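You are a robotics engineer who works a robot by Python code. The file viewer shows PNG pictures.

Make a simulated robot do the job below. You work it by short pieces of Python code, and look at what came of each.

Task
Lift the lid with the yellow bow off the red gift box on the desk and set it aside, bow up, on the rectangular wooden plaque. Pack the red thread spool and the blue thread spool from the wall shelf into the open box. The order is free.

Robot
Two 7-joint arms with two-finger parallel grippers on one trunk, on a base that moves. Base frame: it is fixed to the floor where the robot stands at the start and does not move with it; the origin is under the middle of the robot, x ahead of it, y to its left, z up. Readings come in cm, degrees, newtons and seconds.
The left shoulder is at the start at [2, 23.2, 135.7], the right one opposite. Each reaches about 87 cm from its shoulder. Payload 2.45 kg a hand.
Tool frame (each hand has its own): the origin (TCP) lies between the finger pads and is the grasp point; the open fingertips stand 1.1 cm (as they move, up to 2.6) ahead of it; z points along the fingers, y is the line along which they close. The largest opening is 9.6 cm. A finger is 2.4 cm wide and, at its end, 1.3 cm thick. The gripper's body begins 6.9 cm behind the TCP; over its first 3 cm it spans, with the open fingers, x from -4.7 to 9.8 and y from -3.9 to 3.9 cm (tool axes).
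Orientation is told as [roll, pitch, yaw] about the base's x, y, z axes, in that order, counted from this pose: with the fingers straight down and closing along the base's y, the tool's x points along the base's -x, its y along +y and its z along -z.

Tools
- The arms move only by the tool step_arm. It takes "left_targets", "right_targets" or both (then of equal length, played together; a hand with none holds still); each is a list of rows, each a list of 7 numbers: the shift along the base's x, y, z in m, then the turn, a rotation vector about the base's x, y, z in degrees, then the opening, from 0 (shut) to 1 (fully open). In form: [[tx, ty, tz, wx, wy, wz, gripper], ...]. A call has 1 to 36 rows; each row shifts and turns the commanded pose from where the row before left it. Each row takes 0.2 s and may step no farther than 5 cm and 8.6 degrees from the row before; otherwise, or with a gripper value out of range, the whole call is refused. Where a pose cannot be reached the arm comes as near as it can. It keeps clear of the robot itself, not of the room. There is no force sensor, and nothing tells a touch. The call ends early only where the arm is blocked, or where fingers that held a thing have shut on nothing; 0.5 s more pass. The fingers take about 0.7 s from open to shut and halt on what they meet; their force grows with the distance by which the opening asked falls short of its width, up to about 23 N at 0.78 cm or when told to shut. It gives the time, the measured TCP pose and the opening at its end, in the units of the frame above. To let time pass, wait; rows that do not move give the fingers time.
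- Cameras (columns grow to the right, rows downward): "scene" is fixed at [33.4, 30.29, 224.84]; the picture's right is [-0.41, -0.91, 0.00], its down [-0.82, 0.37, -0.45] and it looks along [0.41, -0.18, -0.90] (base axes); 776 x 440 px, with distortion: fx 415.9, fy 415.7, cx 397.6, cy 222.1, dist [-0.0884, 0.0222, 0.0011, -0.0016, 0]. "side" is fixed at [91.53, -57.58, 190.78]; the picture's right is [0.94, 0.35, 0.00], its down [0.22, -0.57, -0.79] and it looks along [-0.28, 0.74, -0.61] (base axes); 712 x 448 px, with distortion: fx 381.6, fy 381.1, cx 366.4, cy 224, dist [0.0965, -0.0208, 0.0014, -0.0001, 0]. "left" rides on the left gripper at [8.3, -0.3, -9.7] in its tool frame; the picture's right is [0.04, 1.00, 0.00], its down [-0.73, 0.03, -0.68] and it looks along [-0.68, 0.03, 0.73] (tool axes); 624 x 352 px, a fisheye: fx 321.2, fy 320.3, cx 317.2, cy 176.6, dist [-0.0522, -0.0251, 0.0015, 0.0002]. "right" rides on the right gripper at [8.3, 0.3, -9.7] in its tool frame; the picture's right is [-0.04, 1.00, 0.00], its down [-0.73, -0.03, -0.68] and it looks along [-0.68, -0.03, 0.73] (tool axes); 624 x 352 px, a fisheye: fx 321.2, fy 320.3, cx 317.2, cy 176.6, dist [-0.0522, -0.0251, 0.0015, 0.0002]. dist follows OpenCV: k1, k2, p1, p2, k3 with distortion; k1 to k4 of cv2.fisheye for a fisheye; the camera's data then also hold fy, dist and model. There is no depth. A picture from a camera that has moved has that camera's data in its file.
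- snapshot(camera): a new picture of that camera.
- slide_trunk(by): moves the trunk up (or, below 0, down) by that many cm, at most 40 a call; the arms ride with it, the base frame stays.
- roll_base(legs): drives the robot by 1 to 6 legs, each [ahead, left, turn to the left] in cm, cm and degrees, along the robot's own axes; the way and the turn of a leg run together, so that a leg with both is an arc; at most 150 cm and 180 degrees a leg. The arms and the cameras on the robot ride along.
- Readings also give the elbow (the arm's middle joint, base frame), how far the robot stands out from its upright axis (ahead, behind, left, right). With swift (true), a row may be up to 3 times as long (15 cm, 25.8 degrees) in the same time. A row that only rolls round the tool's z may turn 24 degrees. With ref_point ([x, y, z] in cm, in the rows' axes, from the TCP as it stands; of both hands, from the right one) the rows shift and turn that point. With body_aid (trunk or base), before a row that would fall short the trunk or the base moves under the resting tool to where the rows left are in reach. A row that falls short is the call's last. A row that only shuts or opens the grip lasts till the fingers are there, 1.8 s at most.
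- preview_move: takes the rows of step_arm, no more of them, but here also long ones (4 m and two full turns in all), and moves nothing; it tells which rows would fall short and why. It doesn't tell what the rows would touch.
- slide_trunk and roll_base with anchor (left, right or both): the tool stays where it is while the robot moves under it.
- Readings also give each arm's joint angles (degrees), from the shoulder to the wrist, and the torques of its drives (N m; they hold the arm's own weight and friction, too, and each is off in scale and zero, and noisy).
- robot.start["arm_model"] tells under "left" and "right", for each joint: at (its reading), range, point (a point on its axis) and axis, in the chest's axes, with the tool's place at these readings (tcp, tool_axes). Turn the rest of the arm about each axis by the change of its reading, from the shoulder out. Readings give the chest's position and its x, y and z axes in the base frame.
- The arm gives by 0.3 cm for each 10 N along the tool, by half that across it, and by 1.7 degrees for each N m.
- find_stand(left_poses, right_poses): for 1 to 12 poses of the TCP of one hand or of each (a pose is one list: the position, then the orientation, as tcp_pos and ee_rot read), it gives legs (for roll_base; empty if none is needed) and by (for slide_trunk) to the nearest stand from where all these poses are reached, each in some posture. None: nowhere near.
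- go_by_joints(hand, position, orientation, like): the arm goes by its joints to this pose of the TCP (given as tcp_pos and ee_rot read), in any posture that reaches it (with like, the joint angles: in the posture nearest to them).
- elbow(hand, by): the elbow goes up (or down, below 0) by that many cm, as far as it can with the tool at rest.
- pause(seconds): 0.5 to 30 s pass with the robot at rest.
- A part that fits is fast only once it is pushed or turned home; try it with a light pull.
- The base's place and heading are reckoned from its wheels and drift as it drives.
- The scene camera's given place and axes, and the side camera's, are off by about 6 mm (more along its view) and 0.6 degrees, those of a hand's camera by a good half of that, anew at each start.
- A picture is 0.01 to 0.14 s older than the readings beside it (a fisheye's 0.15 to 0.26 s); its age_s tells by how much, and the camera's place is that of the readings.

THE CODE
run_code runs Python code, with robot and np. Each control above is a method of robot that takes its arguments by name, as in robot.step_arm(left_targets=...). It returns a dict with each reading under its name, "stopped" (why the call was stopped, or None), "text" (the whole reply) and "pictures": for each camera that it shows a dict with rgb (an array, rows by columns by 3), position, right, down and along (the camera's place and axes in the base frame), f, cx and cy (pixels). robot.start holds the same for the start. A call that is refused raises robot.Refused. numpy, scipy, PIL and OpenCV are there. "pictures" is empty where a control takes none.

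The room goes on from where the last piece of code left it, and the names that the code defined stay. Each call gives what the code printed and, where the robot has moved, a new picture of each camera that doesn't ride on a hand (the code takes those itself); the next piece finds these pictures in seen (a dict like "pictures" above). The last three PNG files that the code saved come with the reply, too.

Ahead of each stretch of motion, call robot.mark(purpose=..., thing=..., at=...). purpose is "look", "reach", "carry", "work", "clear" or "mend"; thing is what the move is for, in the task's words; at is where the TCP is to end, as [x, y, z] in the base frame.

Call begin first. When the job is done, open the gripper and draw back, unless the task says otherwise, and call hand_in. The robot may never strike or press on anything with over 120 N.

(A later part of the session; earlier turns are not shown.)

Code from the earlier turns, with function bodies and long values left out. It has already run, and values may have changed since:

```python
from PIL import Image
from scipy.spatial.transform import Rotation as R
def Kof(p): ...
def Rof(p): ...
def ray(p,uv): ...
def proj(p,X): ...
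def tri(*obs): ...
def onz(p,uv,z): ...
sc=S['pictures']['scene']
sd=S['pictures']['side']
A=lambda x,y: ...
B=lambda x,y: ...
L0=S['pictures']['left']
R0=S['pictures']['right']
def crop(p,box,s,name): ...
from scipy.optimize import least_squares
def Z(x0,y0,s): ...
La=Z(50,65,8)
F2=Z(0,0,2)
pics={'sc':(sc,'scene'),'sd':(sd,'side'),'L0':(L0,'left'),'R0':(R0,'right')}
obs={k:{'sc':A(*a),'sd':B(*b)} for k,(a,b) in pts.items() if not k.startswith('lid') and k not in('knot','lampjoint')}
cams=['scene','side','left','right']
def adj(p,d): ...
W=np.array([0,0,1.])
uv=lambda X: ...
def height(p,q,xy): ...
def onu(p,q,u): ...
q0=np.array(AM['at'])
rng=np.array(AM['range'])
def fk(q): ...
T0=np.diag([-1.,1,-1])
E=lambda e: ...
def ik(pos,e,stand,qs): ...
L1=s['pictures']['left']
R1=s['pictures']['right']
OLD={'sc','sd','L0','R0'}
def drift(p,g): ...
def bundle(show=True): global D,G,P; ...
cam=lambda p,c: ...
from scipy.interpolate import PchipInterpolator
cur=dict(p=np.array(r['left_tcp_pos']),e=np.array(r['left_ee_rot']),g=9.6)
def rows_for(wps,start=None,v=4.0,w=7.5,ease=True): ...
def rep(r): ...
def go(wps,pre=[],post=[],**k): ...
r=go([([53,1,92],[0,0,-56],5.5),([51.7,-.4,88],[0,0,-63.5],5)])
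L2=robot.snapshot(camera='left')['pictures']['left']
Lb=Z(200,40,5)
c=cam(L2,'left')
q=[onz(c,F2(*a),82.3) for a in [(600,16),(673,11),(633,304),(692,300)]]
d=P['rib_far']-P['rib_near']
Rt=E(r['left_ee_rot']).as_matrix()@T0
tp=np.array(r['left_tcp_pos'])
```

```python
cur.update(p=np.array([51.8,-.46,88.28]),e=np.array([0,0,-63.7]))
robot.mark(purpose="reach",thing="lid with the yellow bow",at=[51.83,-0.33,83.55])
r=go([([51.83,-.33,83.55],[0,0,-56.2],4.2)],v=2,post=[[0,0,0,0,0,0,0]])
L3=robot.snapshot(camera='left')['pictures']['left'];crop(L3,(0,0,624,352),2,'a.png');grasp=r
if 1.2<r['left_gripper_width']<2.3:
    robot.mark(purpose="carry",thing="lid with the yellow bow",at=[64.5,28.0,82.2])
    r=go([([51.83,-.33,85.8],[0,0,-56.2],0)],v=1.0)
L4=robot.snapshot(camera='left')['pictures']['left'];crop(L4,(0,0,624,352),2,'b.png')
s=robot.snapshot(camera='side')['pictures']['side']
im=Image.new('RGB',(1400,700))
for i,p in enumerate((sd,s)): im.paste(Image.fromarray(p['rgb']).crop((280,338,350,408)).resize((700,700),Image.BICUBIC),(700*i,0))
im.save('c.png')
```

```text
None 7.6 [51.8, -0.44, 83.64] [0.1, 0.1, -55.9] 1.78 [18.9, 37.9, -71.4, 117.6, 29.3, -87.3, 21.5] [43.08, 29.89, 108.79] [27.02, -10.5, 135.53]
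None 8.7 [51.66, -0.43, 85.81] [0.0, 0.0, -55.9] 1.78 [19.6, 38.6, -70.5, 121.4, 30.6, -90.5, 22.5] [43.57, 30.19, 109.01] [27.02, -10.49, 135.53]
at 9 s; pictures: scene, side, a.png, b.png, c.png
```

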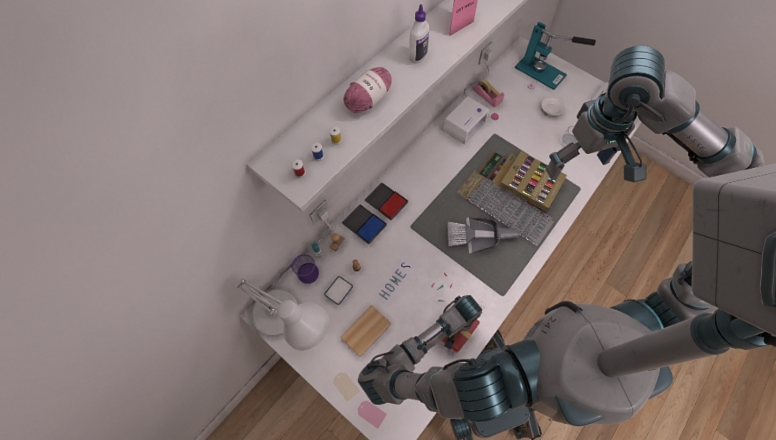

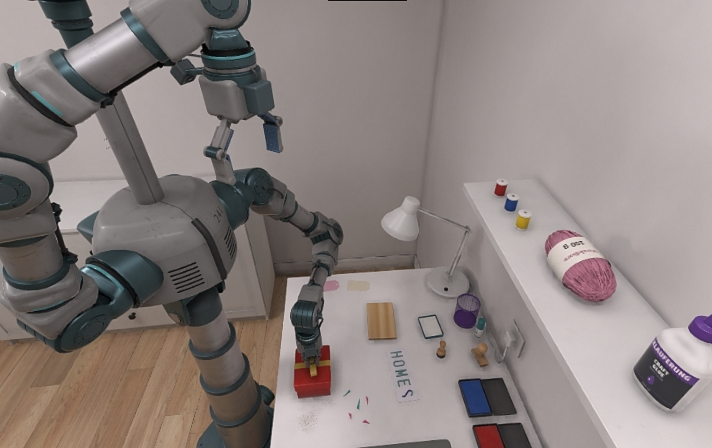

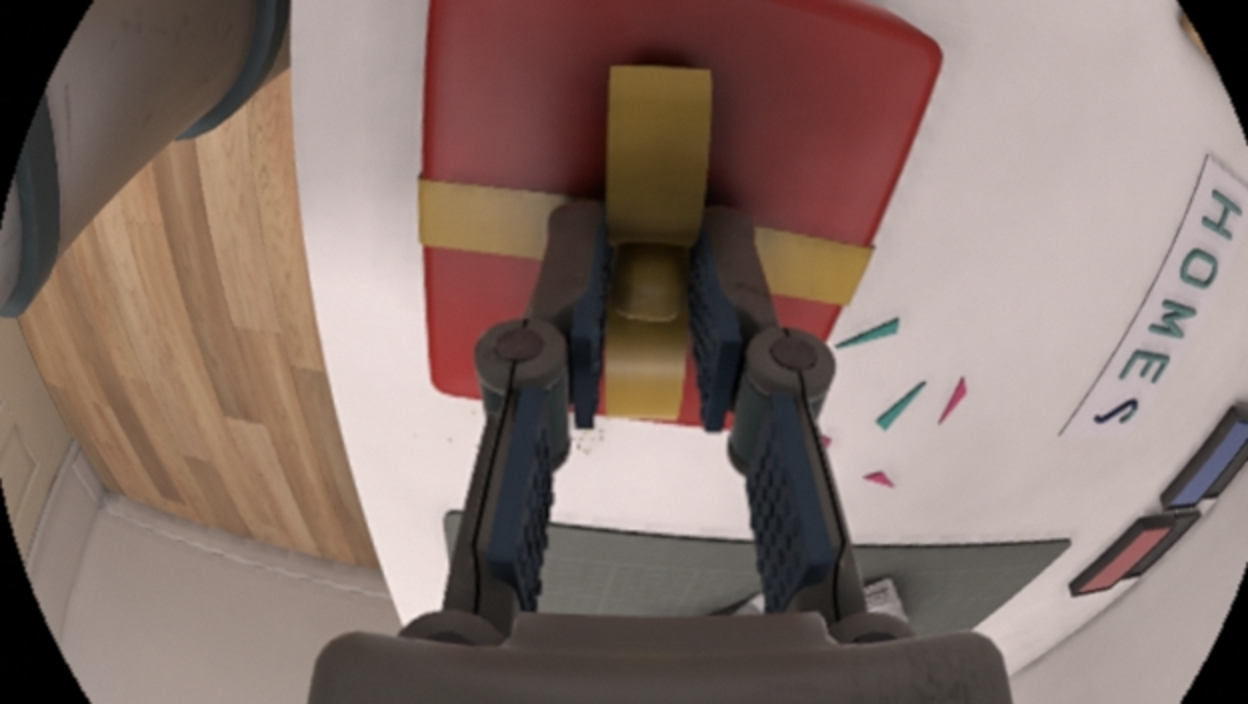

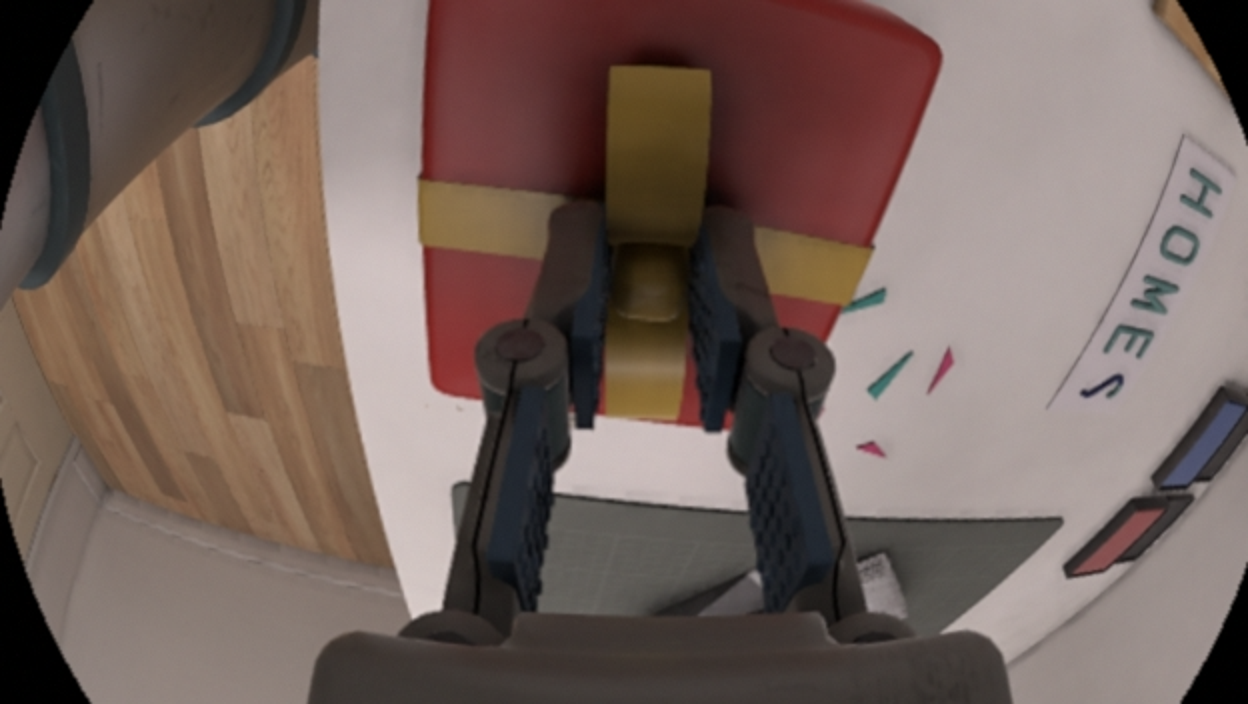

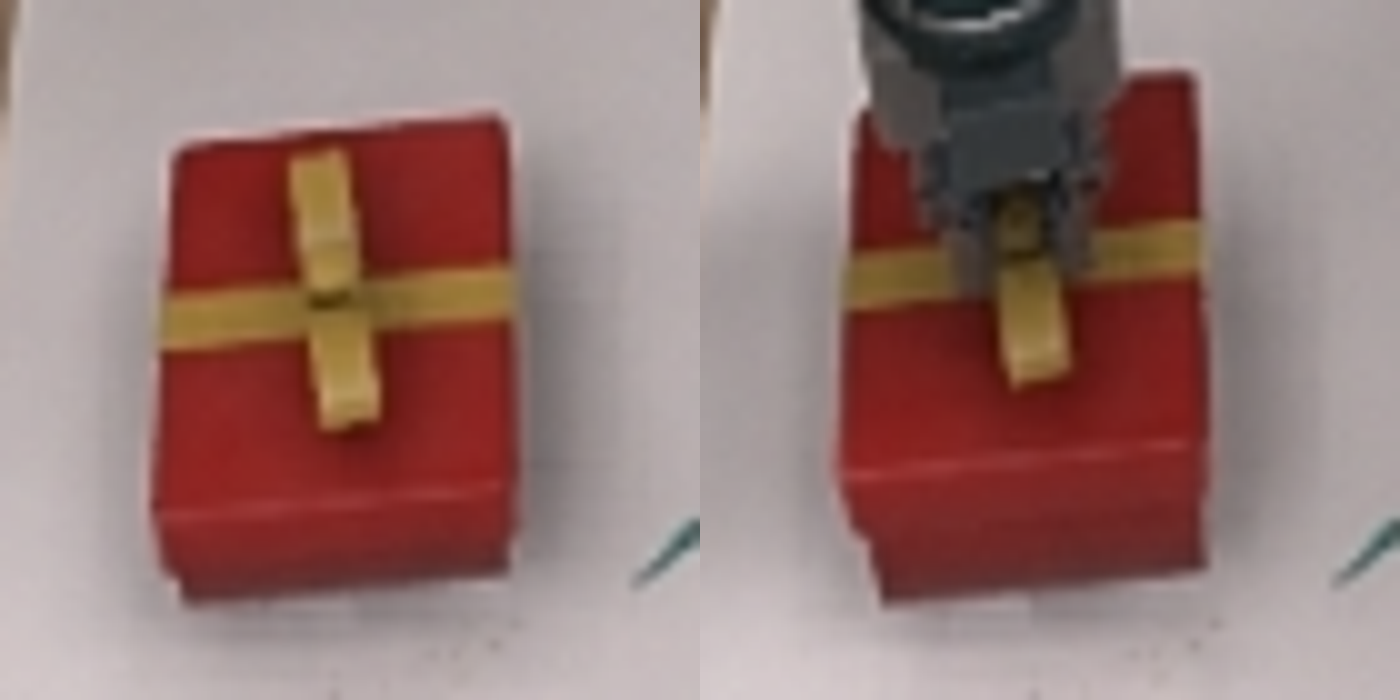

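```python
SC,SD=cam(sc,'scene'),cam(sd,'side');LL,RR=drift(cam(L0,'left'),G),drift(cam(R0,'right'),G);RR1=cam(R1,'right')
print('skirt',height(LL,La(522,110),P['lid2']),height(LL,La(866,570),P['lid1']))
im=Image.new('RGB',(1400,1400))
for i,(p,b) in enumerate([(sc,(270,288)),(sd,(368,183)),(R0,(460,100)),(R1,(525,0))]):
    im.paste(Image.fromarray(p['rgb']).crop((*b,b[0]+70,b[1]+70)).resize((700,700),Image.BICUBIC),(700*(i%2),700*(i//2)))
im.save('a.png')
```

```text
skirt [44.53  2.96 77.46] [53.74  7.6  77.65]
at 9 s; pictures: a.png
```

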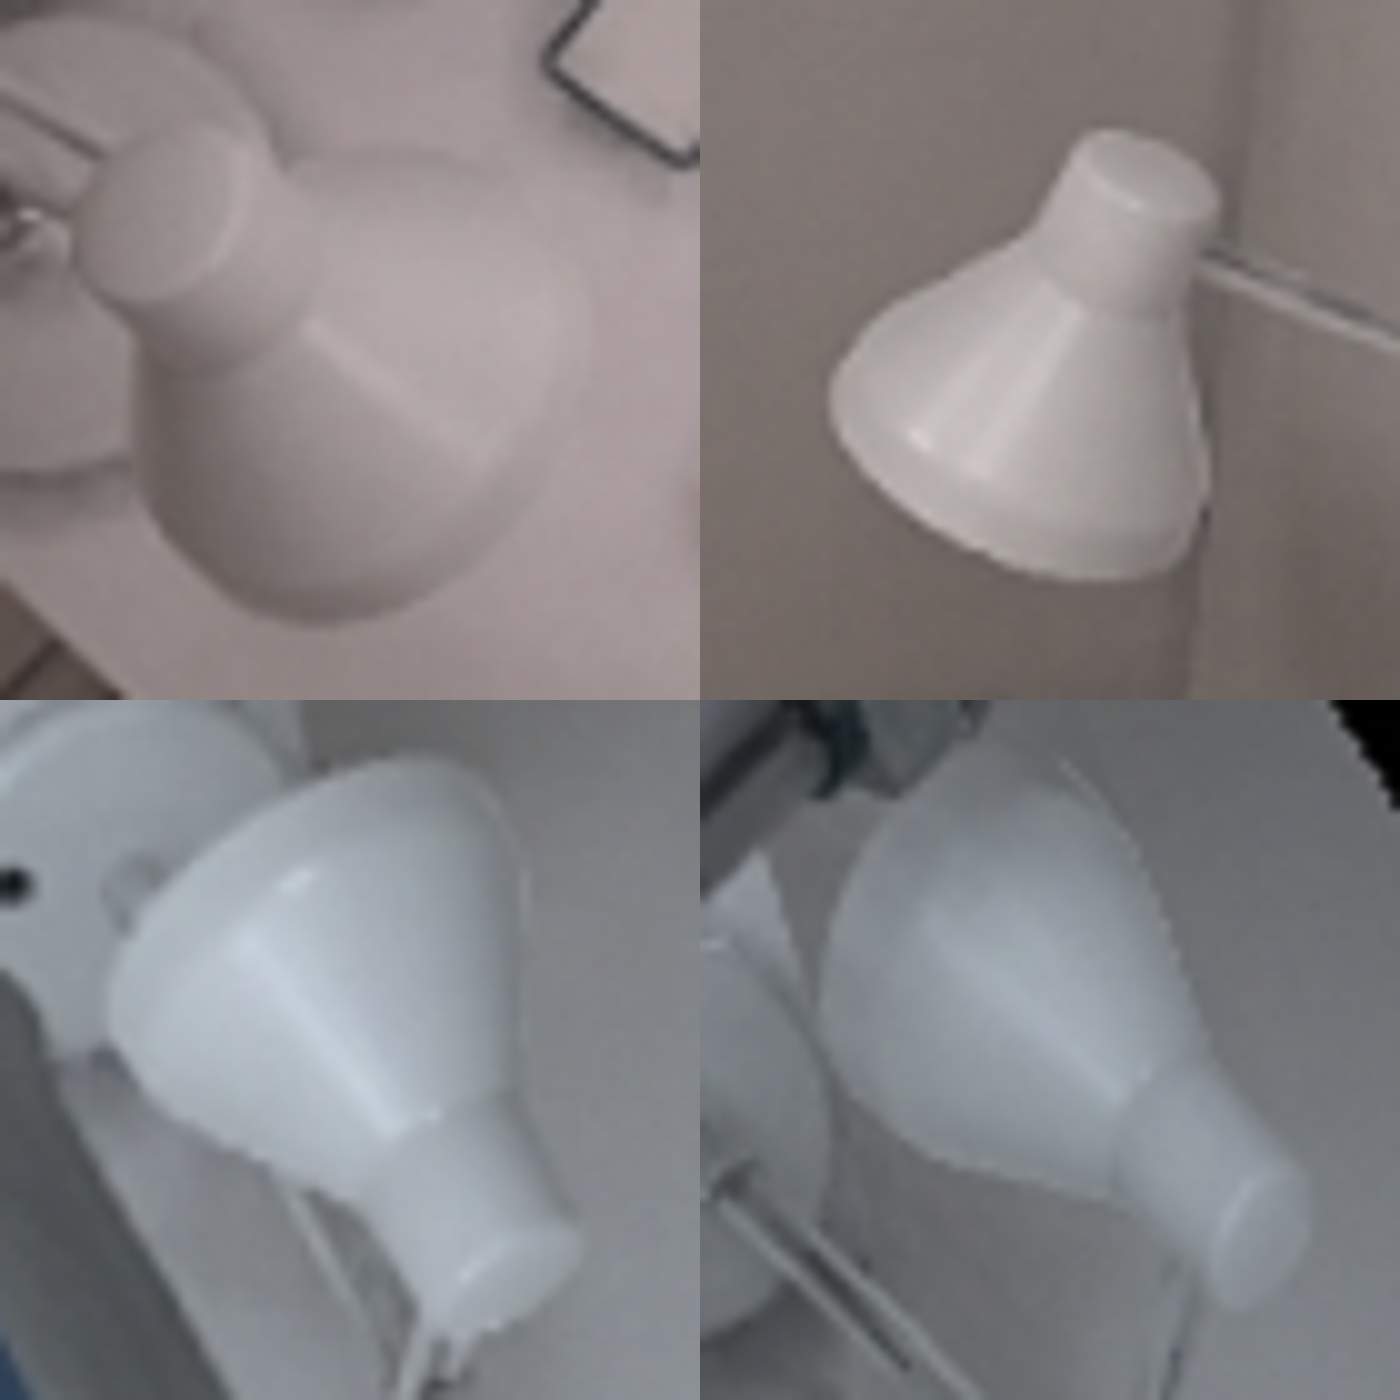

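```python
rim=[(SC,Z(270,288,10),[(320,626),(450,578),(560,445),(593,325),(550,207),(230,600)]),(SD,Z(298,183,10),[(829,400),(890,495),(1000,560),(1110,581),(1195,535)]),(RR,Z(460,30,10),[(107,1010),(160,895),(280,803),(420,754),(490,790)]),(RR1,Z(455,-70,10),[(820,1000),(850,870),(845,1085)])]
def rr(v):
    c=v[:3];n=P['lamptop']-c;n/=np.linalg.norm(n);o_=[]
    for p,f,l in rim:
        for a in l:
            o,d=ray(p,f(*a));X=o+d*((c-o)@n)/(d@n);o_.append(np.linalg.norm(X-c)-v[3])
    return o_
s=least_squares(rr,[65,43,106,7]);print(s.x,np.abs(s.fun).max());LC=s.x[:3];n=P['lamptop']-LC;n/=np.linalg.norm(n)
a=np.cross(n,W);a/=np.linalg.norm(a);b=np.cross(n,a);t=np.linspace(0,2*np.pi,60)
LAMP=np.vstack([LC+(P['lamptop']-LC)*f+rad*(np.outer(np.cos(t),a)+np.outer(np.sin(t),b)) for f,rad in[(0,s.x[3]),(.15,s.x[3]-.5),(.4,5),(.65,3),(1,2.8)]])
def segd(a,b,X):
    t=np.clip((X-a)@(b-a)/((b-a)@(b-a)),0,1);return np.linalg.norm(X-a-np.outer(t,b-a),axis=1).min()
ST=(27.02,-10.5,-5.95,135.4)
def ikmin(pos,e,qs):
    Rb_=E([0,0,ST[2]]).as_matrix();c=np.array([ST[0],ST[1],ST[3]]);p=Rb_.T@(np.array(pos)-c);Rt=Rb_.T@E(e).as_matrix()@T0
    def r_(q):
        a,b,_=fk(q);return np.r_[a-p,np.degrees(R.from_matrix(b@Rt.T).as_rotvec())*.5,(q-qs)*.01]
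    s=least_squares(r_,np.clip(qs,rng[:,0]+.1,rng[:,1]-.1),bounds=(rng[:,0],rng[:,1]));return s.x,np.linalg.norm(s.fun[:6]),fk(s.x)[2]@Rb_.T+c
q=q0.copy()
for f in np.linspace(0,1,8): q,er,ps=ikmin(np.array([68.3,13.7,99.8])*(1-f)+f*np.array([51.8,-.5,88.3]),[0,0,-6-57.7*f],q)
print('check',q.round(0),ps[3].round(1))
q=np.array(r['left_joint angles'])
for p in [[51.8,-.3,88.5],[55,7,88],[58,14,87],[61,21,85.5],[64.5,28,84],[64.5,28,82.2]]:
    q,er,ps=ikmin(p,[0,0,-59],q);print(p,q.round(0),ps[3].round(1),ps[5].round(1),'forearm',segd(ps[3],ps[5],LAMP).round(1),segd(ps[4],ps[5],LAMP).round(1),'hand',segd(ps[5],np.array(p),LAMP).round(1))
```

```text
[ 65.40118571  43.26744156 107.8411035    6.795814  ] 0.23086081993757013
check [ 23.  40. -71. 125.  34. -93.  17.] [ 44.9  30.6 109.9]
[51.8, -0.3, 88.5] [ 22.  40. -70. 125.  34. -93.  21.] [ 44.5  30.7 109.8] [ 51.8  -0.3 109.2] forearm 18.1 22.1 hand 39.1
[55, 7, 88] [ 22.  51. -66. 124.  40. -84.  13.] [ 43.5  36.1 114.2] [ 55.    7.  108.7] forearm 17.0 17.0 hand 31.2
[58, 14, 87] [ 21.  60. -63. 119.  46. -75.   4.] [ 42.3  39.7 118.1] [ 58.   14.  107.7] forearm 15.9 14.1 hand 23.7
[61, 21, 85.5] [ 21.  66. -61. 110.  53. -66.  -8.] [ 41.5  41.5 120.8] [ 61.   21.  106.2] forearm 12.4 11.2 hand 16.5
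[64.5, 28, 84] [ 22.  67. -60.  97.  61. -60. -22.] [ 41.6  41.9 121.8] [ 64.5  28.  104.7] forearm 7.1 6.4 hand 9.8
[64.5, 28, 82.2] [ 22.  65. -61.  94.  60. -59. -23.] [ 41.7  41.3 120.7] [ 64.5  28.  102.9] forearm 7.5 6.7 hand 10.7
at 9 s; pictures: none, as the robot has not moved
```

```python
robot.mark(purpose="carry",thing="lid with the yellow bow",at=[64.65,27.65,82.1])
wps=[([51.83,-.33,88.3],[0,0,-56.2],0),([53,2.2,89.3],[0,0,-56.5],0),([58.5,13.5,88],[0,0,-58],0),([63.4,24,84.5],[0,0,-59.2],0),([64.65,27.65,83.4],[0,0,-59.4],0)]
rows=rows_for(wps,v=2.4);pv=robot.preview_move(left_targets=rows)['text'];print(len(rows),pv)
if 'every row is in reach' in pv:
    r=go(wps,v=2.4)
    L5=robot.snapshot(camera='left')['pictures']['left'];crop(L5,(0,0,624,352),2,'a.png')
    s1=robot.snapshot(camera='side')['pictures']['side'];crop(s1,(280,250,440,410),7,'b.png')
    s2=robot.snapshot(camera='scene')['pictures']['scene'];crop(s2,(260,270,500,420),5,'c.png')
```

```text
16 every row is in reach
None 12.4 [64.45, 27.91, 83.34] [0.3, 0.0, -59.2] 1.78 [21.9, 66.9, -60.3, 97.8, 59.2, -59.8, -20.6] [41.41, 41.6, 121.39] [27.16, -10.29, 135.68]
at 12 s; pictures: scene, side, a.png, b.png, c.png
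```

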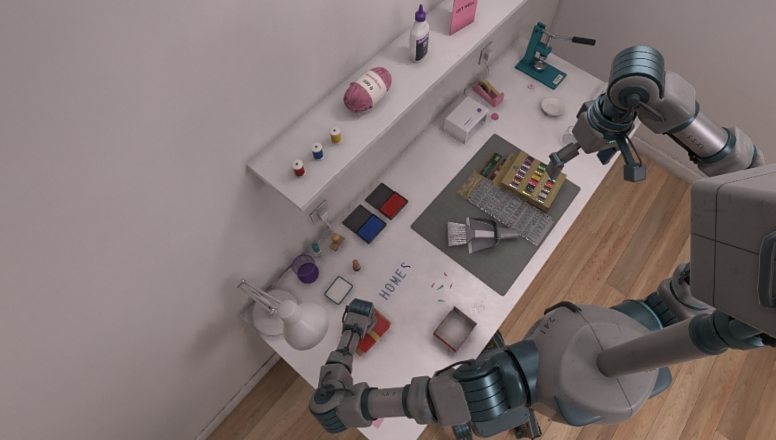

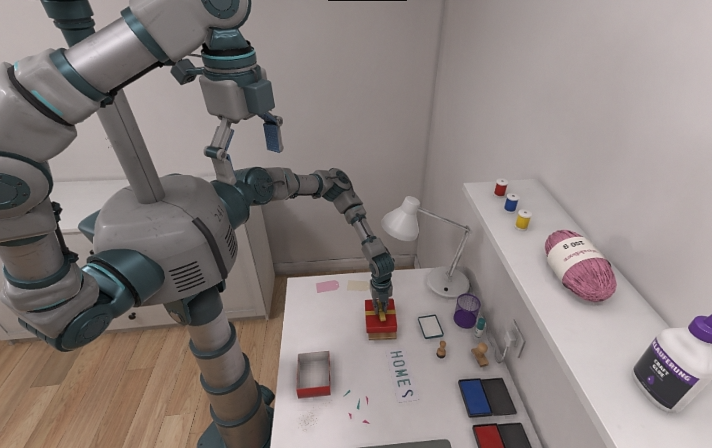

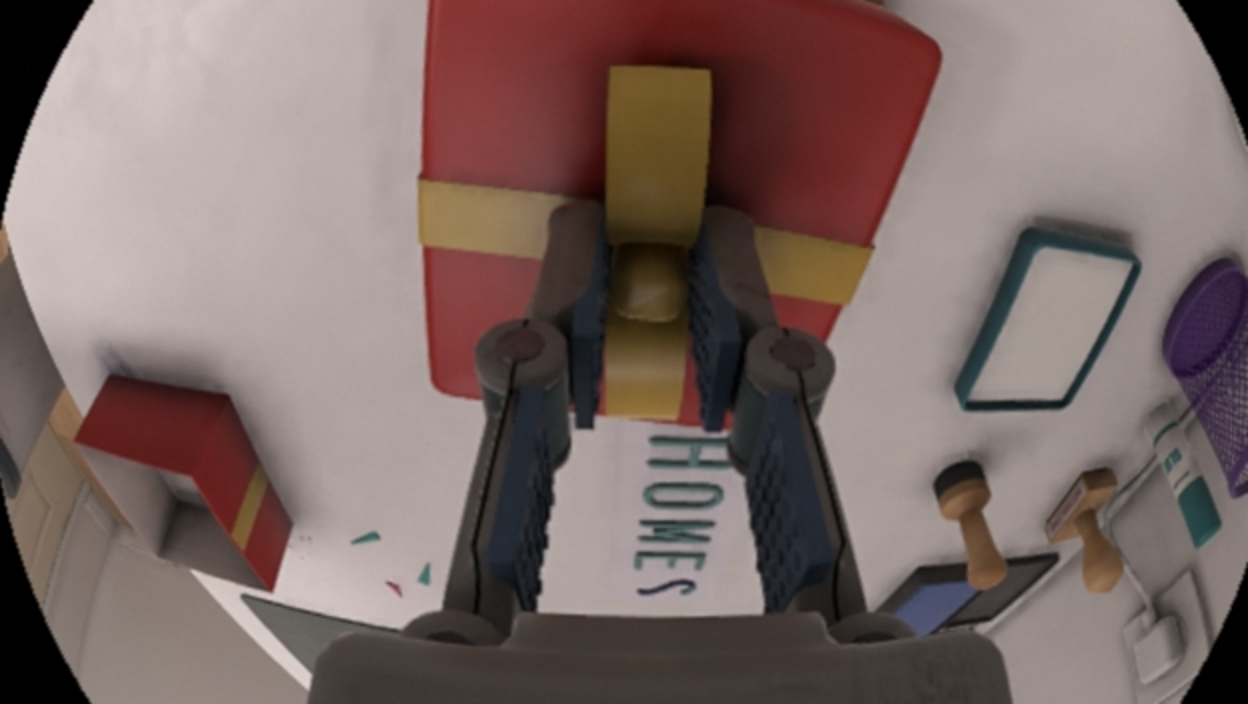

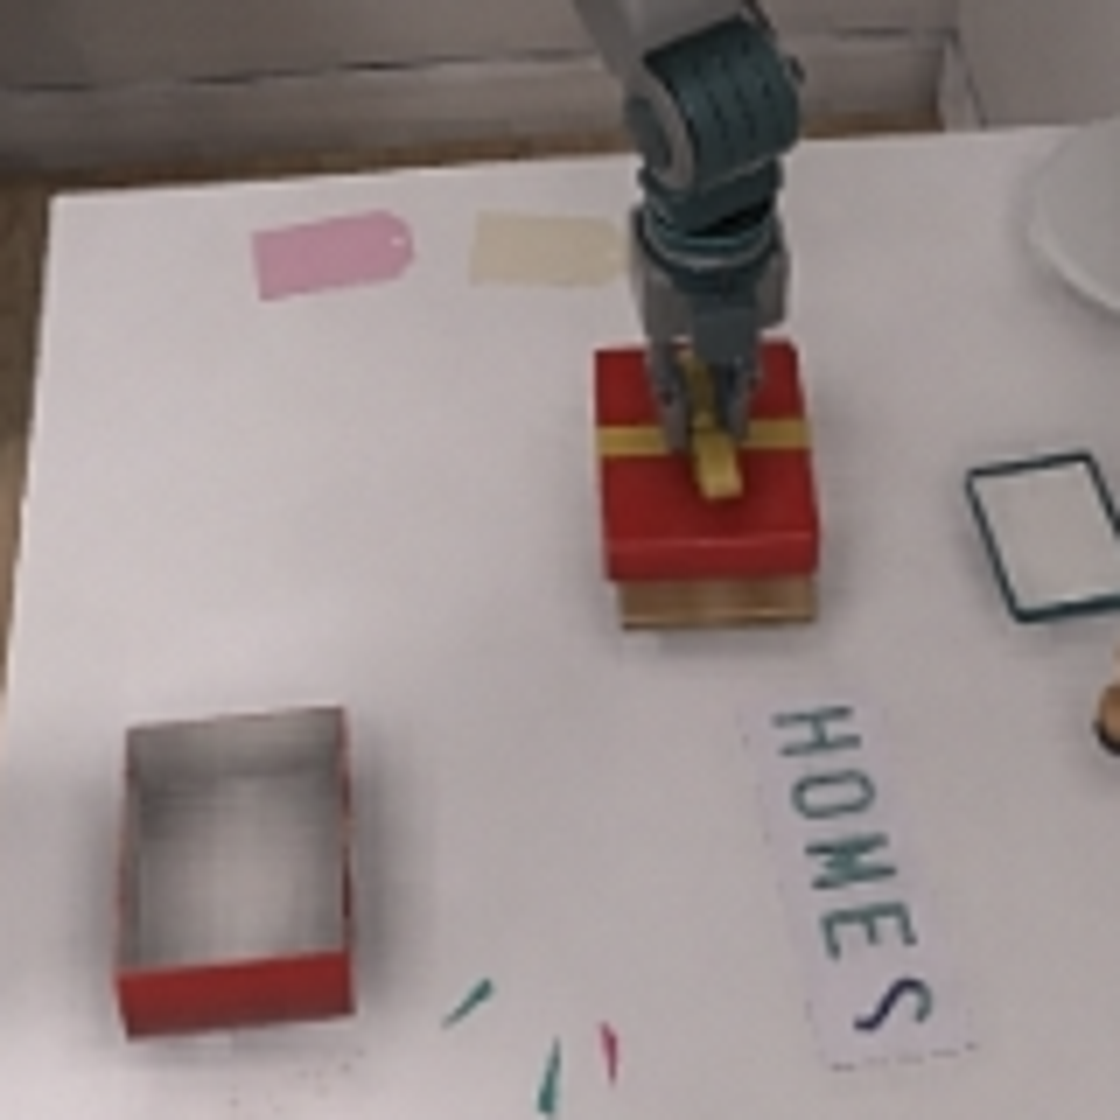

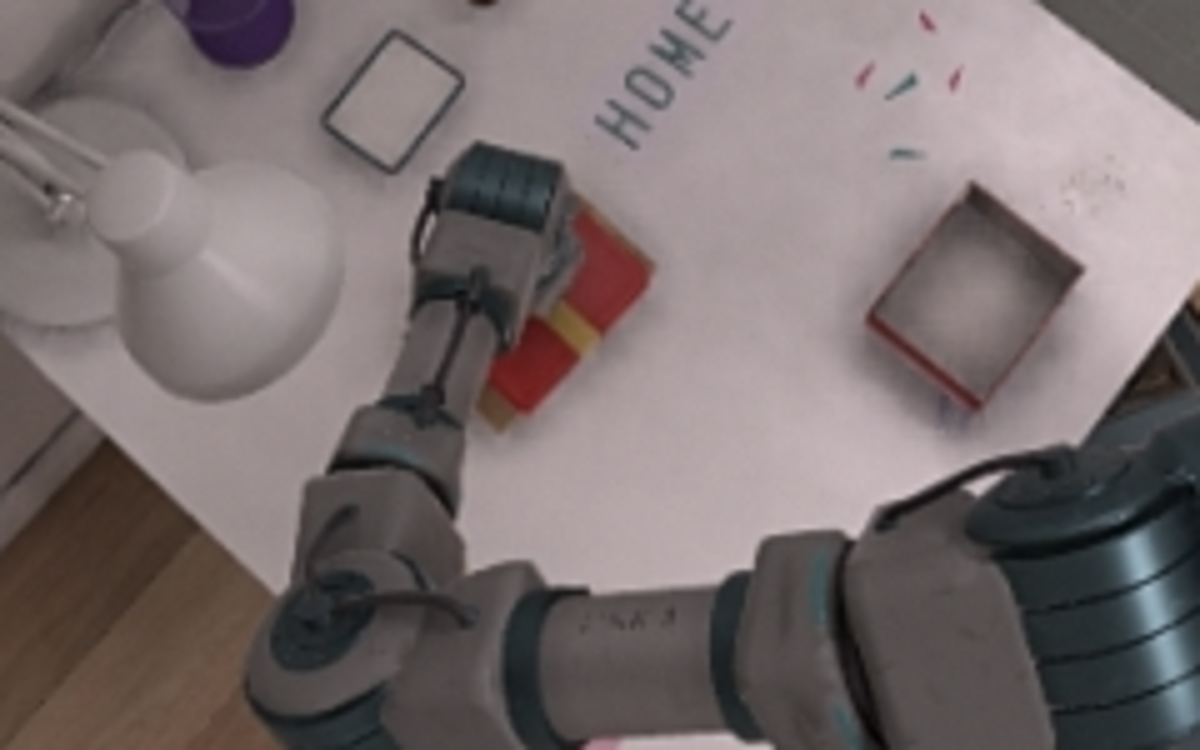

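```python
Sb=Z(280,250,7);Sc=Z(260,270,5);c5=cam(L5,'left')
print('lid near-right',tri((SD,Sb(604,544)),(SC,Sc(648,273))),'near-left',tri((SD,Sb(594,351)),(SC,Sc(528,414))))
X=tri((SD,Sb(604,544)),(SC,Sc(648,273)))[0];print('skirt bottom',height(SD,Sb(607,583),X))
BX=[tri((SD,Sb(*a)),(SC,Sc(*b)),(c5,F2(*c))) for a,b,c in [((345,707),(866,316),(192,475)),((126,729),(979,402),(74,440)),((116,976),(1085,269),(159,556)),((352,951),(973,181),(273,592))]]
for X,e_ in BX:print(X,uv(X),e_)
BC=np.mean([x for x,_ in BX],0);print('box centre',BC,uv(BC))
print('bottom',height(c5,F2(228,394),BX[0][0]),height(c5,F2(110,376),BX[1][0]))
def sim(wps,q,st):
    rows=np.array(rows_for(wps,start=st));p=st['p'].copy();Rr=E(st['e']);print(len(rows))
    for i,w in enumerate(rows):
        p=p+w[:3]*100;Rr=R.from_rotvec(np.radians(w[3:6]))*Rr;q,er,ps=ikmin(p,Rr.as_euler('xyz',degrees=True),q)
        cp=p+Rr.as_matrix()@T0@np.array([9,0,-10.5])
        print(p.round(0),uv(p)[0].round(0),q.round(0),round(er,1),ps[3].round(0),'lamp fa/up/hand/cam',segd(ps[3],ps[5],LAMP).round(1),segd(ps[1],ps[3],LAMP).round(1),segd(ps[5],p,LAMP).round(1),np.linalg.norm(LAMP-cp,axis=1).min().round(1))
    return q
st=dict(p=np.array([64.5,27.9,82.1]),e=np.array([0,0,-59.4]),g=4.2)
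ES=[0,-22,26.5]
UP=[([64.7,27.3,86],[0,0,-59.4],4.2),([67,20,92],[0,-2,-50],5),([72,12,112],[0,-10,-20],5.4),([78,17,136],[0,-20,15],5.4),([84,24.3,145.5],ES,5.4),([90.7,27.7,146],ES,5.4)]
q=sim(UP,np.array(r['left_joint angles']),st)
for p in [[93.9,29.3,140],[96.8,23.4,140],[96.5,23.2,143]]:
    q,er,ps=ikmin(p,ES,q);print(p,q.round(0),er)
im=Image.new('RGB',(1400,700))
im.paste(Image.fromarray(sc['rgb']).crop((282,117,352,187)).resize((700,700),Image.BICUBIC),(0,0))
im.paste(Image.fromarray(sd['rgb']).crop((478,168,548,238)).resize((700,700),Image.BICUBIC),(700,0));im.save('c.png')
```

```text
lid near-right (array([61.97, 19.89, 80.38]), [0.18, 0.18]) near-left (array([56.83, 31.21, 80.14]), [0.1, 0.1])
skirt bottom [61.93 19.88 77.19]
[53.55  7.38 79.97] [ 51.22 -17.29  79.97] [0.04, 0.23, 0.24]
[44.76  2.91 80.03] [ 41.36 -17.37  80.03] [0.3, 0.25, 0.08]
[50.02 -7.79 80.06] [ 41.29 -29.29  80.06] [0.13, 0.1, 0.22]
[58.89 -3.43 80.08] [ 51.17 -29.35  80.08] [0.12, 0.22, 0.16]
box centre [51.805  -0.2325 80.035 ] [ 46.26 -23.32  80.04]
bottom [53.69  7.35 74.98] [44.94  2.83 75.01]
22
[65. 28. 84.] 70.0 [ 22.  67. -60.  98.  61. -60. -22.] 0.0 [ 42.  42. 122.] lamp fa/up/hand/cam 7.3 21.0 10.0 15.7
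[65. 26. 88.] 70.0 [ 24.  69. -59. 103.  62. -65. -18.] 0.0 [ 42.  42. 123.] lamp fa/up/hand/cam 8.2 21.5 10.4 12.5
[66. 23. 90.] 69.0 [ 27.  67. -58. 107.  61. -70. -11.] 0.0 [ 43.  42. 122.] lamp fa/up/hand/cam 10.2 20.4 13.4 12.0
[67. 20. 92.] 69.0 [ 29.  65. -56. 110.  61. -74.  -3.] 0.0 [ 44.  41. 122.] lamp fa/up/hand/cam 11.9 19.2 16.2 12.6
[68. 18. 95.] 69.0 [ 32.  64. -54. 113.  62. -79.   4.] 0.0 [ 45.  41. 122.] lamp fa/up/hand/cam 13.3 18.5 18.2 13.3
[69. 16. 99.] 69.0 [ 35.  62. -53. 116.  63. -83.  12.] 0.0 [ 46.  40. 122.] lamp fa/up/hand/cam 14.4 17.8 20.2 14.9
[ 70.  14. 102.] 69.0 [ 38.  61. -51. 118.  64. -88.  19.] 0.0 [ 47.  40. 122.] lamp fa/up/hand/cam 15.3 17.0 22.0 17.1
[ 70.  13. 106.] 69.0 [ 41.  59. -49. 120.  66. -92.  27.] 0.0 [ 48.  39. 122.] lamp fa/up/hand/cam 15.7 16.4 23.6 19.7
[ 71.  12. 109.] 69.0 [ 45.  58. -47. 121.  68. -97.  34.] 0.0 [ 50.  38. 123.] lamp fa/up/hand/cam 15.9 15.9 24.9 22.3
[ 72.  12. 113.] 70.0 [  49.   57.  -44.  121.   70. -101.   40.] 0.0 [ 51.  38. 124.] lamp fa/up/hand/cam 15.9 15.9 25.7 24.8
[ 73.  12. 117.] 71.0 [  54.   56.  -42.  121.   71. -105.   45.] 0.0 [ 52.  37. 125.] lamp fa/up/hand/cam 16.0 16.0 26.5 27.2
[ 74.  13. 121.] 72.0 [  58.   55.  -41.  120.   73. -109.   51.] 0.0 [ 53.  37. 126.] lamp fa/up/hand/cam 16.4 16.4 27.7 29.6
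[ 75.  14. 125.] 73.0 [  63.   53.  -40.  118.   74. -114.   55.] 0.0 [ 54.  36. 128.] lamp fa/up/hand/cam 16.6 16.6 28.9 32.0
[ 76.  15. 128.] 74.0 [  71.   54.  -43.  115.   76. -115.   59.] 0.0 [ 55.  36. 131.] lamp fa/up/hand/cam 17.8 17.8 30.3 33.9
[ 77.  16. 132.] 76.0 [  81.   55.  -50.  111.   78. -115.   63.] 0.0 [ 55.  37. 134.] lamp fa/up/hand/cam 20.0 20.0 31.1 35.5
[ 78.  17. 136.] 77.0 [  91.   55.  -57.  106.   80. -115.   64.] 0.0 [ 55.  37. 138.] lamp fa/up/hand/cam 22.6 22.6 32.0 37.2
[ 79.  18. 139.] 79.0 [ 100.   55.  -64.  100.   81. -115.   64.] 0.0 [ 55.  36. 141.] lamp fa/up/hand/cam 25.3 25.3 33.1 38.7
[ 81.  20. 142.] 81.0 [ 107.   54.  -70.   93.   81. -115.   62.] 0.0 [ 55.  36. 143.] lamp fa/up/hand/cam 27.7 27.7 34.1 39.9
[ 82.  23. 145.] 84.0 [ 112.   52.  -73.   84.   79. -115.   58.] 0.0 [ 55.  35. 145.] lamp fa/up/hand/cam 29.5 29.5 35.1 40.8
[ 85.  25. 146.] 88.0 [ 113.   49.  -75.   74.   76. -113.   51.] 0.0 [ 56.  34. 146.] lamp fa/up/hand/cam 30.4 30.4 35.8 40.6
[ 89.  27. 146.] 92.0 [ 114.   45.  -76.   61.   73. -110.   43.] 0.0 [ 57.  32. 147.] lamp fa/up/hand/cam 31.5 31.5 36.9 40.5
[ 91.  28. 146.] 94.0 [ 114.   42.  -77.   54.   72. -108.   39.] 0.0 [ 58.  30. 148.] lamp fa/up/hand/cam 32.3 32.3 37.5 40.6
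[93.9, 29.3, 140] [ 108.   42.  -78.   51.   71. -100.   37.] 0.0025374578990218044
[96.8, 23.4, 140] [108.  32. -79.  42.  70. -99.  38.] 0.010672881571602668
[96.5, 23.2, 143] [ 111.   29.  -79.   36.   70. -100.   35.] 0.009510792360052586
at 12 s; pictures: c.png
```

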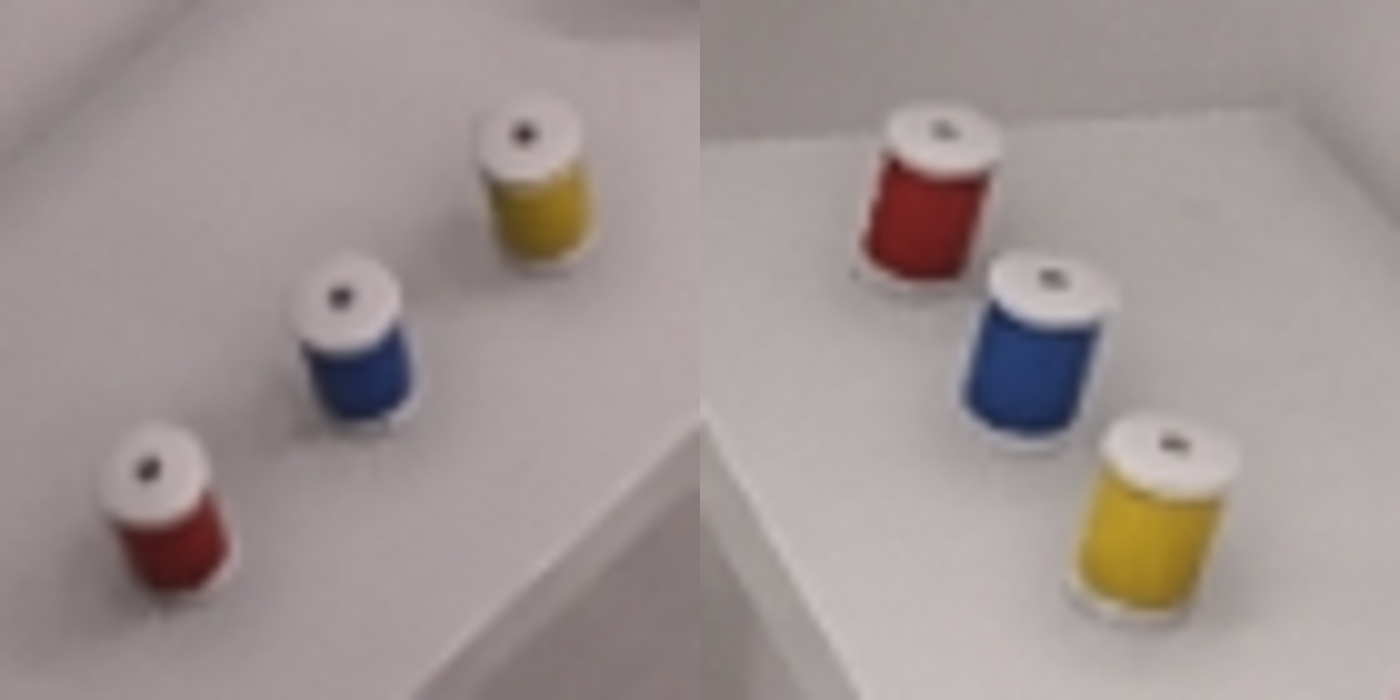

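```python
robot.mark(purpose="carry",thing="lid with the yellow bow",at=[64.5,27.9,82.1])
r=go([([64.7,27.7,82.15],[0,0,-59.4],0)],v=.8)
L6=robot.snapshot(camera='left')['pictures']['left'];crop(L6,(0,0,624,352),2,'a.png')
robot.mark(purpose="clear",thing="lid with the yellow bow",at=[64.8,27.2,86])
r=robot.step_arm(left_targets=[[0,0,0,0,0,0,5.2/9.6]]);cur['g']=5.2;rep(r)
L7=robot.snapshot(camera='left')['pictures']['left'];crop(L7,(0,0,624,352),2,'b.png')
UP=[([64.9,27.1,86],[0,0,-59.4],5.2),([67,20,92],[0,-3,-48],5.2),([73,13,112],[0,-17,-10],5.2),([80,19,136],[0,-26,20],5.2),([85,24.5,145],[0,-25,26.5],5.2),([91.9,28.3,145.8],ES,5.2)]
q=sim(UP,np.array(r['left_joint angles']),cur)
print(robot.preview_move(left_targets=rows_for(UP))['text'])
```

```text
None 13.2 [64.57, 27.65, 82.11] [-0.1, 0.0, -59.2] 1.78 [21.8, 65.3, -60.6, 95.4, 59.0, -59.1, -21.6] [42.09, 41.32, 120.59] [27.15, -10.29, 135.68]
None 13.9 [64.63, 27.69, 82.04] [-0.2, 0.0, -59.2] 5.2 [21.7, 65.2, -60.6, 95.3, 59.1, -59.0, -21.8] [42.09, 41.32, 120.59] [27.15, -10.29, 135.68]
22
[65. 28. 84.] 70.0 [ 23.  67. -60.  97.  61. -61. -22.] 0.0 [ 42.  42. 122.] lamp fa/up/hand/cam 7.3 20.8 10.2 15.6
[65. 26. 88.] 70.0 [ 25.  69. -59. 103.  62. -65. -18.] 0.0 [ 42.  42. 123.] lamp fa/up/hand/cam 8.2 21.3 10.6 12.6
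[66. 23. 90.] 69.0 [ 26.  67. -57. 107.  61. -69. -10.] 0.0 [ 43.  42. 122.] lamp fa/up/hand/cam 10.2 20.4 13.4 12.2
[67. 20. 92.] 69.0 [ 28.  65. -56. 110.  61. -73.  -1.] 0.0 [ 44.  41. 122.] lamp fa/up/hand/cam 11.9 19.4 16.0 12.8
[68. 18. 95.] 69.0 [ 30.  65. -54. 113.  61. -76.   8.] 0.0 [ 44.  41. 122.] lamp fa/up/hand/cam 13.3 19.1 17.7 13.5
[69. 16. 99.] 69.0 [ 33.  64. -51. 117.  62. -79.  17.] 0.0 [ 45.  41. 122.] lamp fa/up/hand/cam 14.6 18.7 19.4 15.1
[ 70.  15. 102.] 69.0 [ 35.  63. -49. 120.  62. -83.  26.] 0.0 [ 46.  41. 123.] lamp fa/up/hand/cam 15.6 18.3 21.1 17.2
[ 71.  14. 106.] 70.0 [ 38.  62. -47. 122.  62. -86.  34.] 0.0 [ 47.  40. 123.] lamp fa/up/hand/cam 16.3 17.7 22.6 19.6
[ 72.  13. 109.] 70.0 [ 42.  61. -45. 124.  62. -91.  42.] 0.0 [ 48.  39. 123.] lamp fa/up/hand/cam 16.6 17.0 24.0 22.2
[ 73.  13. 113.] 71.0 [ 46.  59. -43. 124.  63. -96.  49.] 0.0 [ 49.  39. 124.] lamp fa/up/hand/cam 16.6 16.6 24.9 24.6
[ 74.  13. 117.] 72.0 [  50.   58.  -41.  124.   64. -101.   54.] 0.0 [ 51.  38. 125.] lamp fa/up/hand/cam 16.4 16.4 25.7 26.8
[ 75.  14. 120.] 74.0 [  55.   56.  -40.  123.   65. -106.   57.] 0.0 [ 52.  38. 126.] lamp fa/up/hand/cam 16.5 16.5 26.8 28.9
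[ 76.  15. 124.] 75.0 [  60.   55.  -39.  121.   65. -111.   60.] 0.0 [ 53.  37. 127.] lamp fa/up/hand/cam 16.7 16.7 27.9 30.9
[ 77.  16. 128.] 76.0 [  65.   54.  -38.  118.   65. -115.   62.] 0.0 [ 55.  36. 129.] lamp fa/up/hand/cam 16.9 16.9 29.2 32.8
[ 78.  17. 131.] 78.0 [  75.   55.  -45.  114.   68. -115.   64.] 0.0 [ 55.  37. 132.] lamp fa/up/hand/cam 18.6 18.6 29.8 34.0
[ 79.  18. 135.] 79.0 [  84.   56.  -51.  108.   70. -115.   65.] 0.0 [ 55.  37. 135.] lamp fa/up/hand/cam 20.8 20.8 30.7 35.3
[ 81.  20. 138.] 81.0 [  93.   55.  -58.  101.   72. -115.   64.] 0.0 [ 55.  36. 139.] lamp fa/up/hand/cam 23.3 23.3 32.0 36.8
[ 82.  21. 141.] 83.0 [ 101.   54.  -64.   94.   73. -115.   61.] 0.0 [ 55.  36. 141.] lamp fa/up/hand/cam 25.8 25.8 33.5 38.4
[ 84.  23. 144.] 85.0 [ 107.   52.  -67.   84.   73. -115.   56.] 0.0 [ 56.  35. 144.] lamp fa/up/hand/cam 27.9 27.9 35.0 39.7
[ 87.  26. 145.] 89.0 [ 109.   48.  -69.   73.   70. -113.   49.] 0.0 [ 57.  33. 145.] lamp fa/up/hand/cam 29.1 29.1 35.9 39.9
[ 90.  27. 146.] 93.0 [ 111.   43.  -71.   58.   67. -110.   40.] 0.0 [ 58.  31. 146.] lamp fa/up/hand/cam 30.8 30.8 37.1 40.2
[ 92.  28. 146.] 95.0 [ 112.   39.  -72.   48.   66. -108.   35.] 0.0 [ 59.  29. 147.] lamp fa/up/hand/cam 32.2 32.2 37.8 40.4
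every row is in reach
at 14 s; pictures: scene, side, a.png, b.png
```

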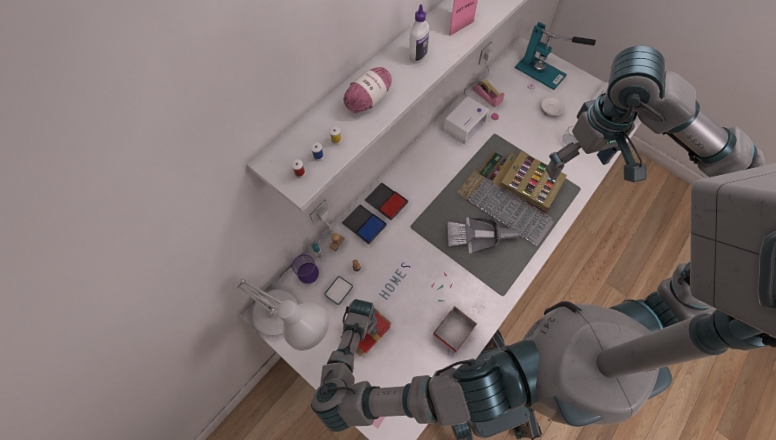

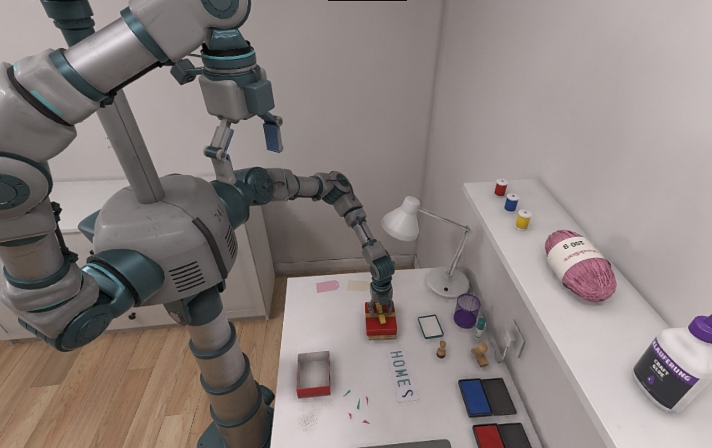

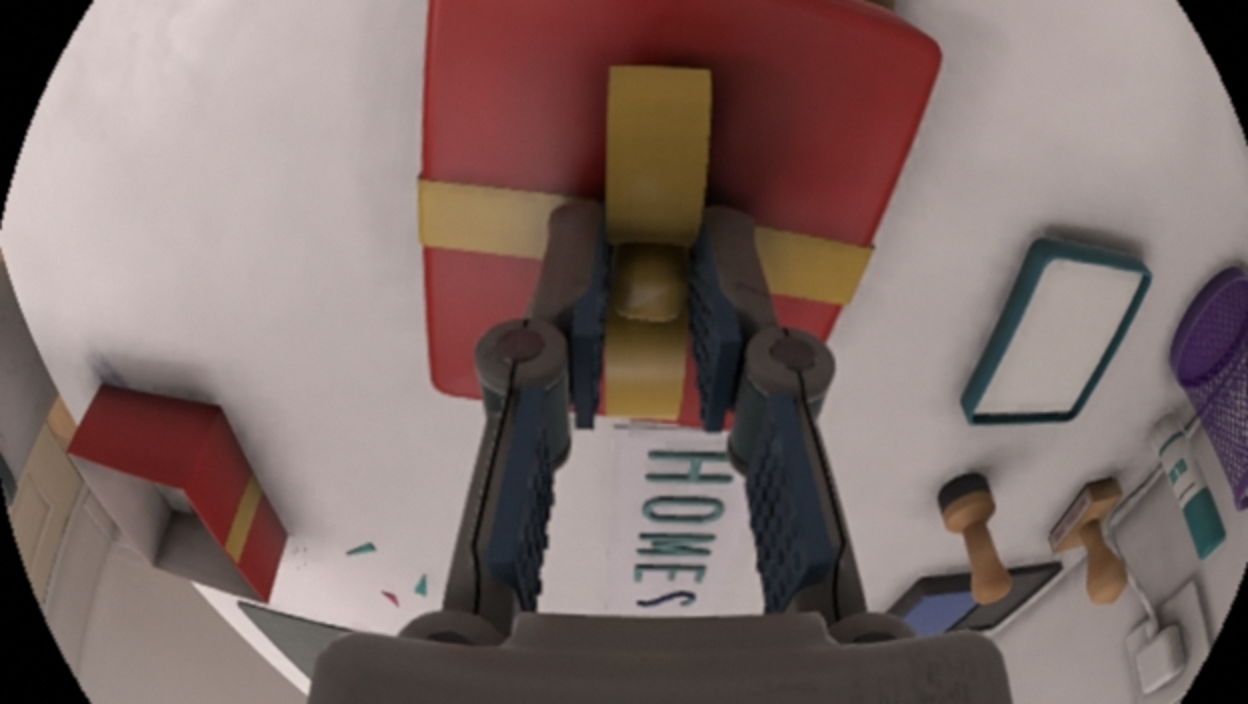

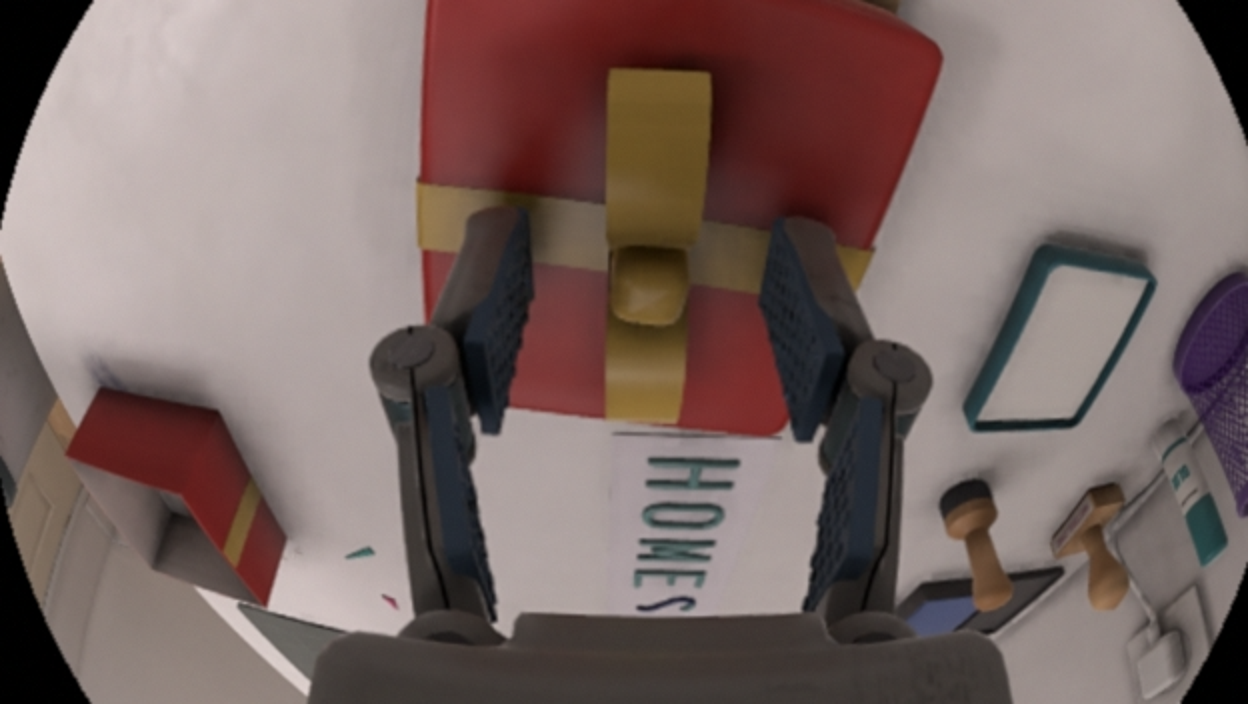

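```python
robot.mark(purpose="reach",thing="red thread spool",at=[93.9,29.3,140.2])
r=go(UP)
L8=robot.snapshot(camera='left')['pictures']['left'];crop(L8,(0,0,624,352),2,'a.png');crop(L8,(160,20,420,220),5,'b.png')
s1=robot.snapshot(camera='side')['pictures']['side'];crop(s1,(280,250,440,410),6,'c.png')
```

```text
None 19.5 [91.75, 28.08, 145.58] [0.0, -21.9, 26.5] 5.2 [117.4, 41.4, -84.5, 52.3, 76.4, -104.5, 38.8] [57.53, 29.97, 148.59] [27.08, -10.3, 135.46]
at 20 s; pictures: scene, side, a.png, b.png, c.png
```

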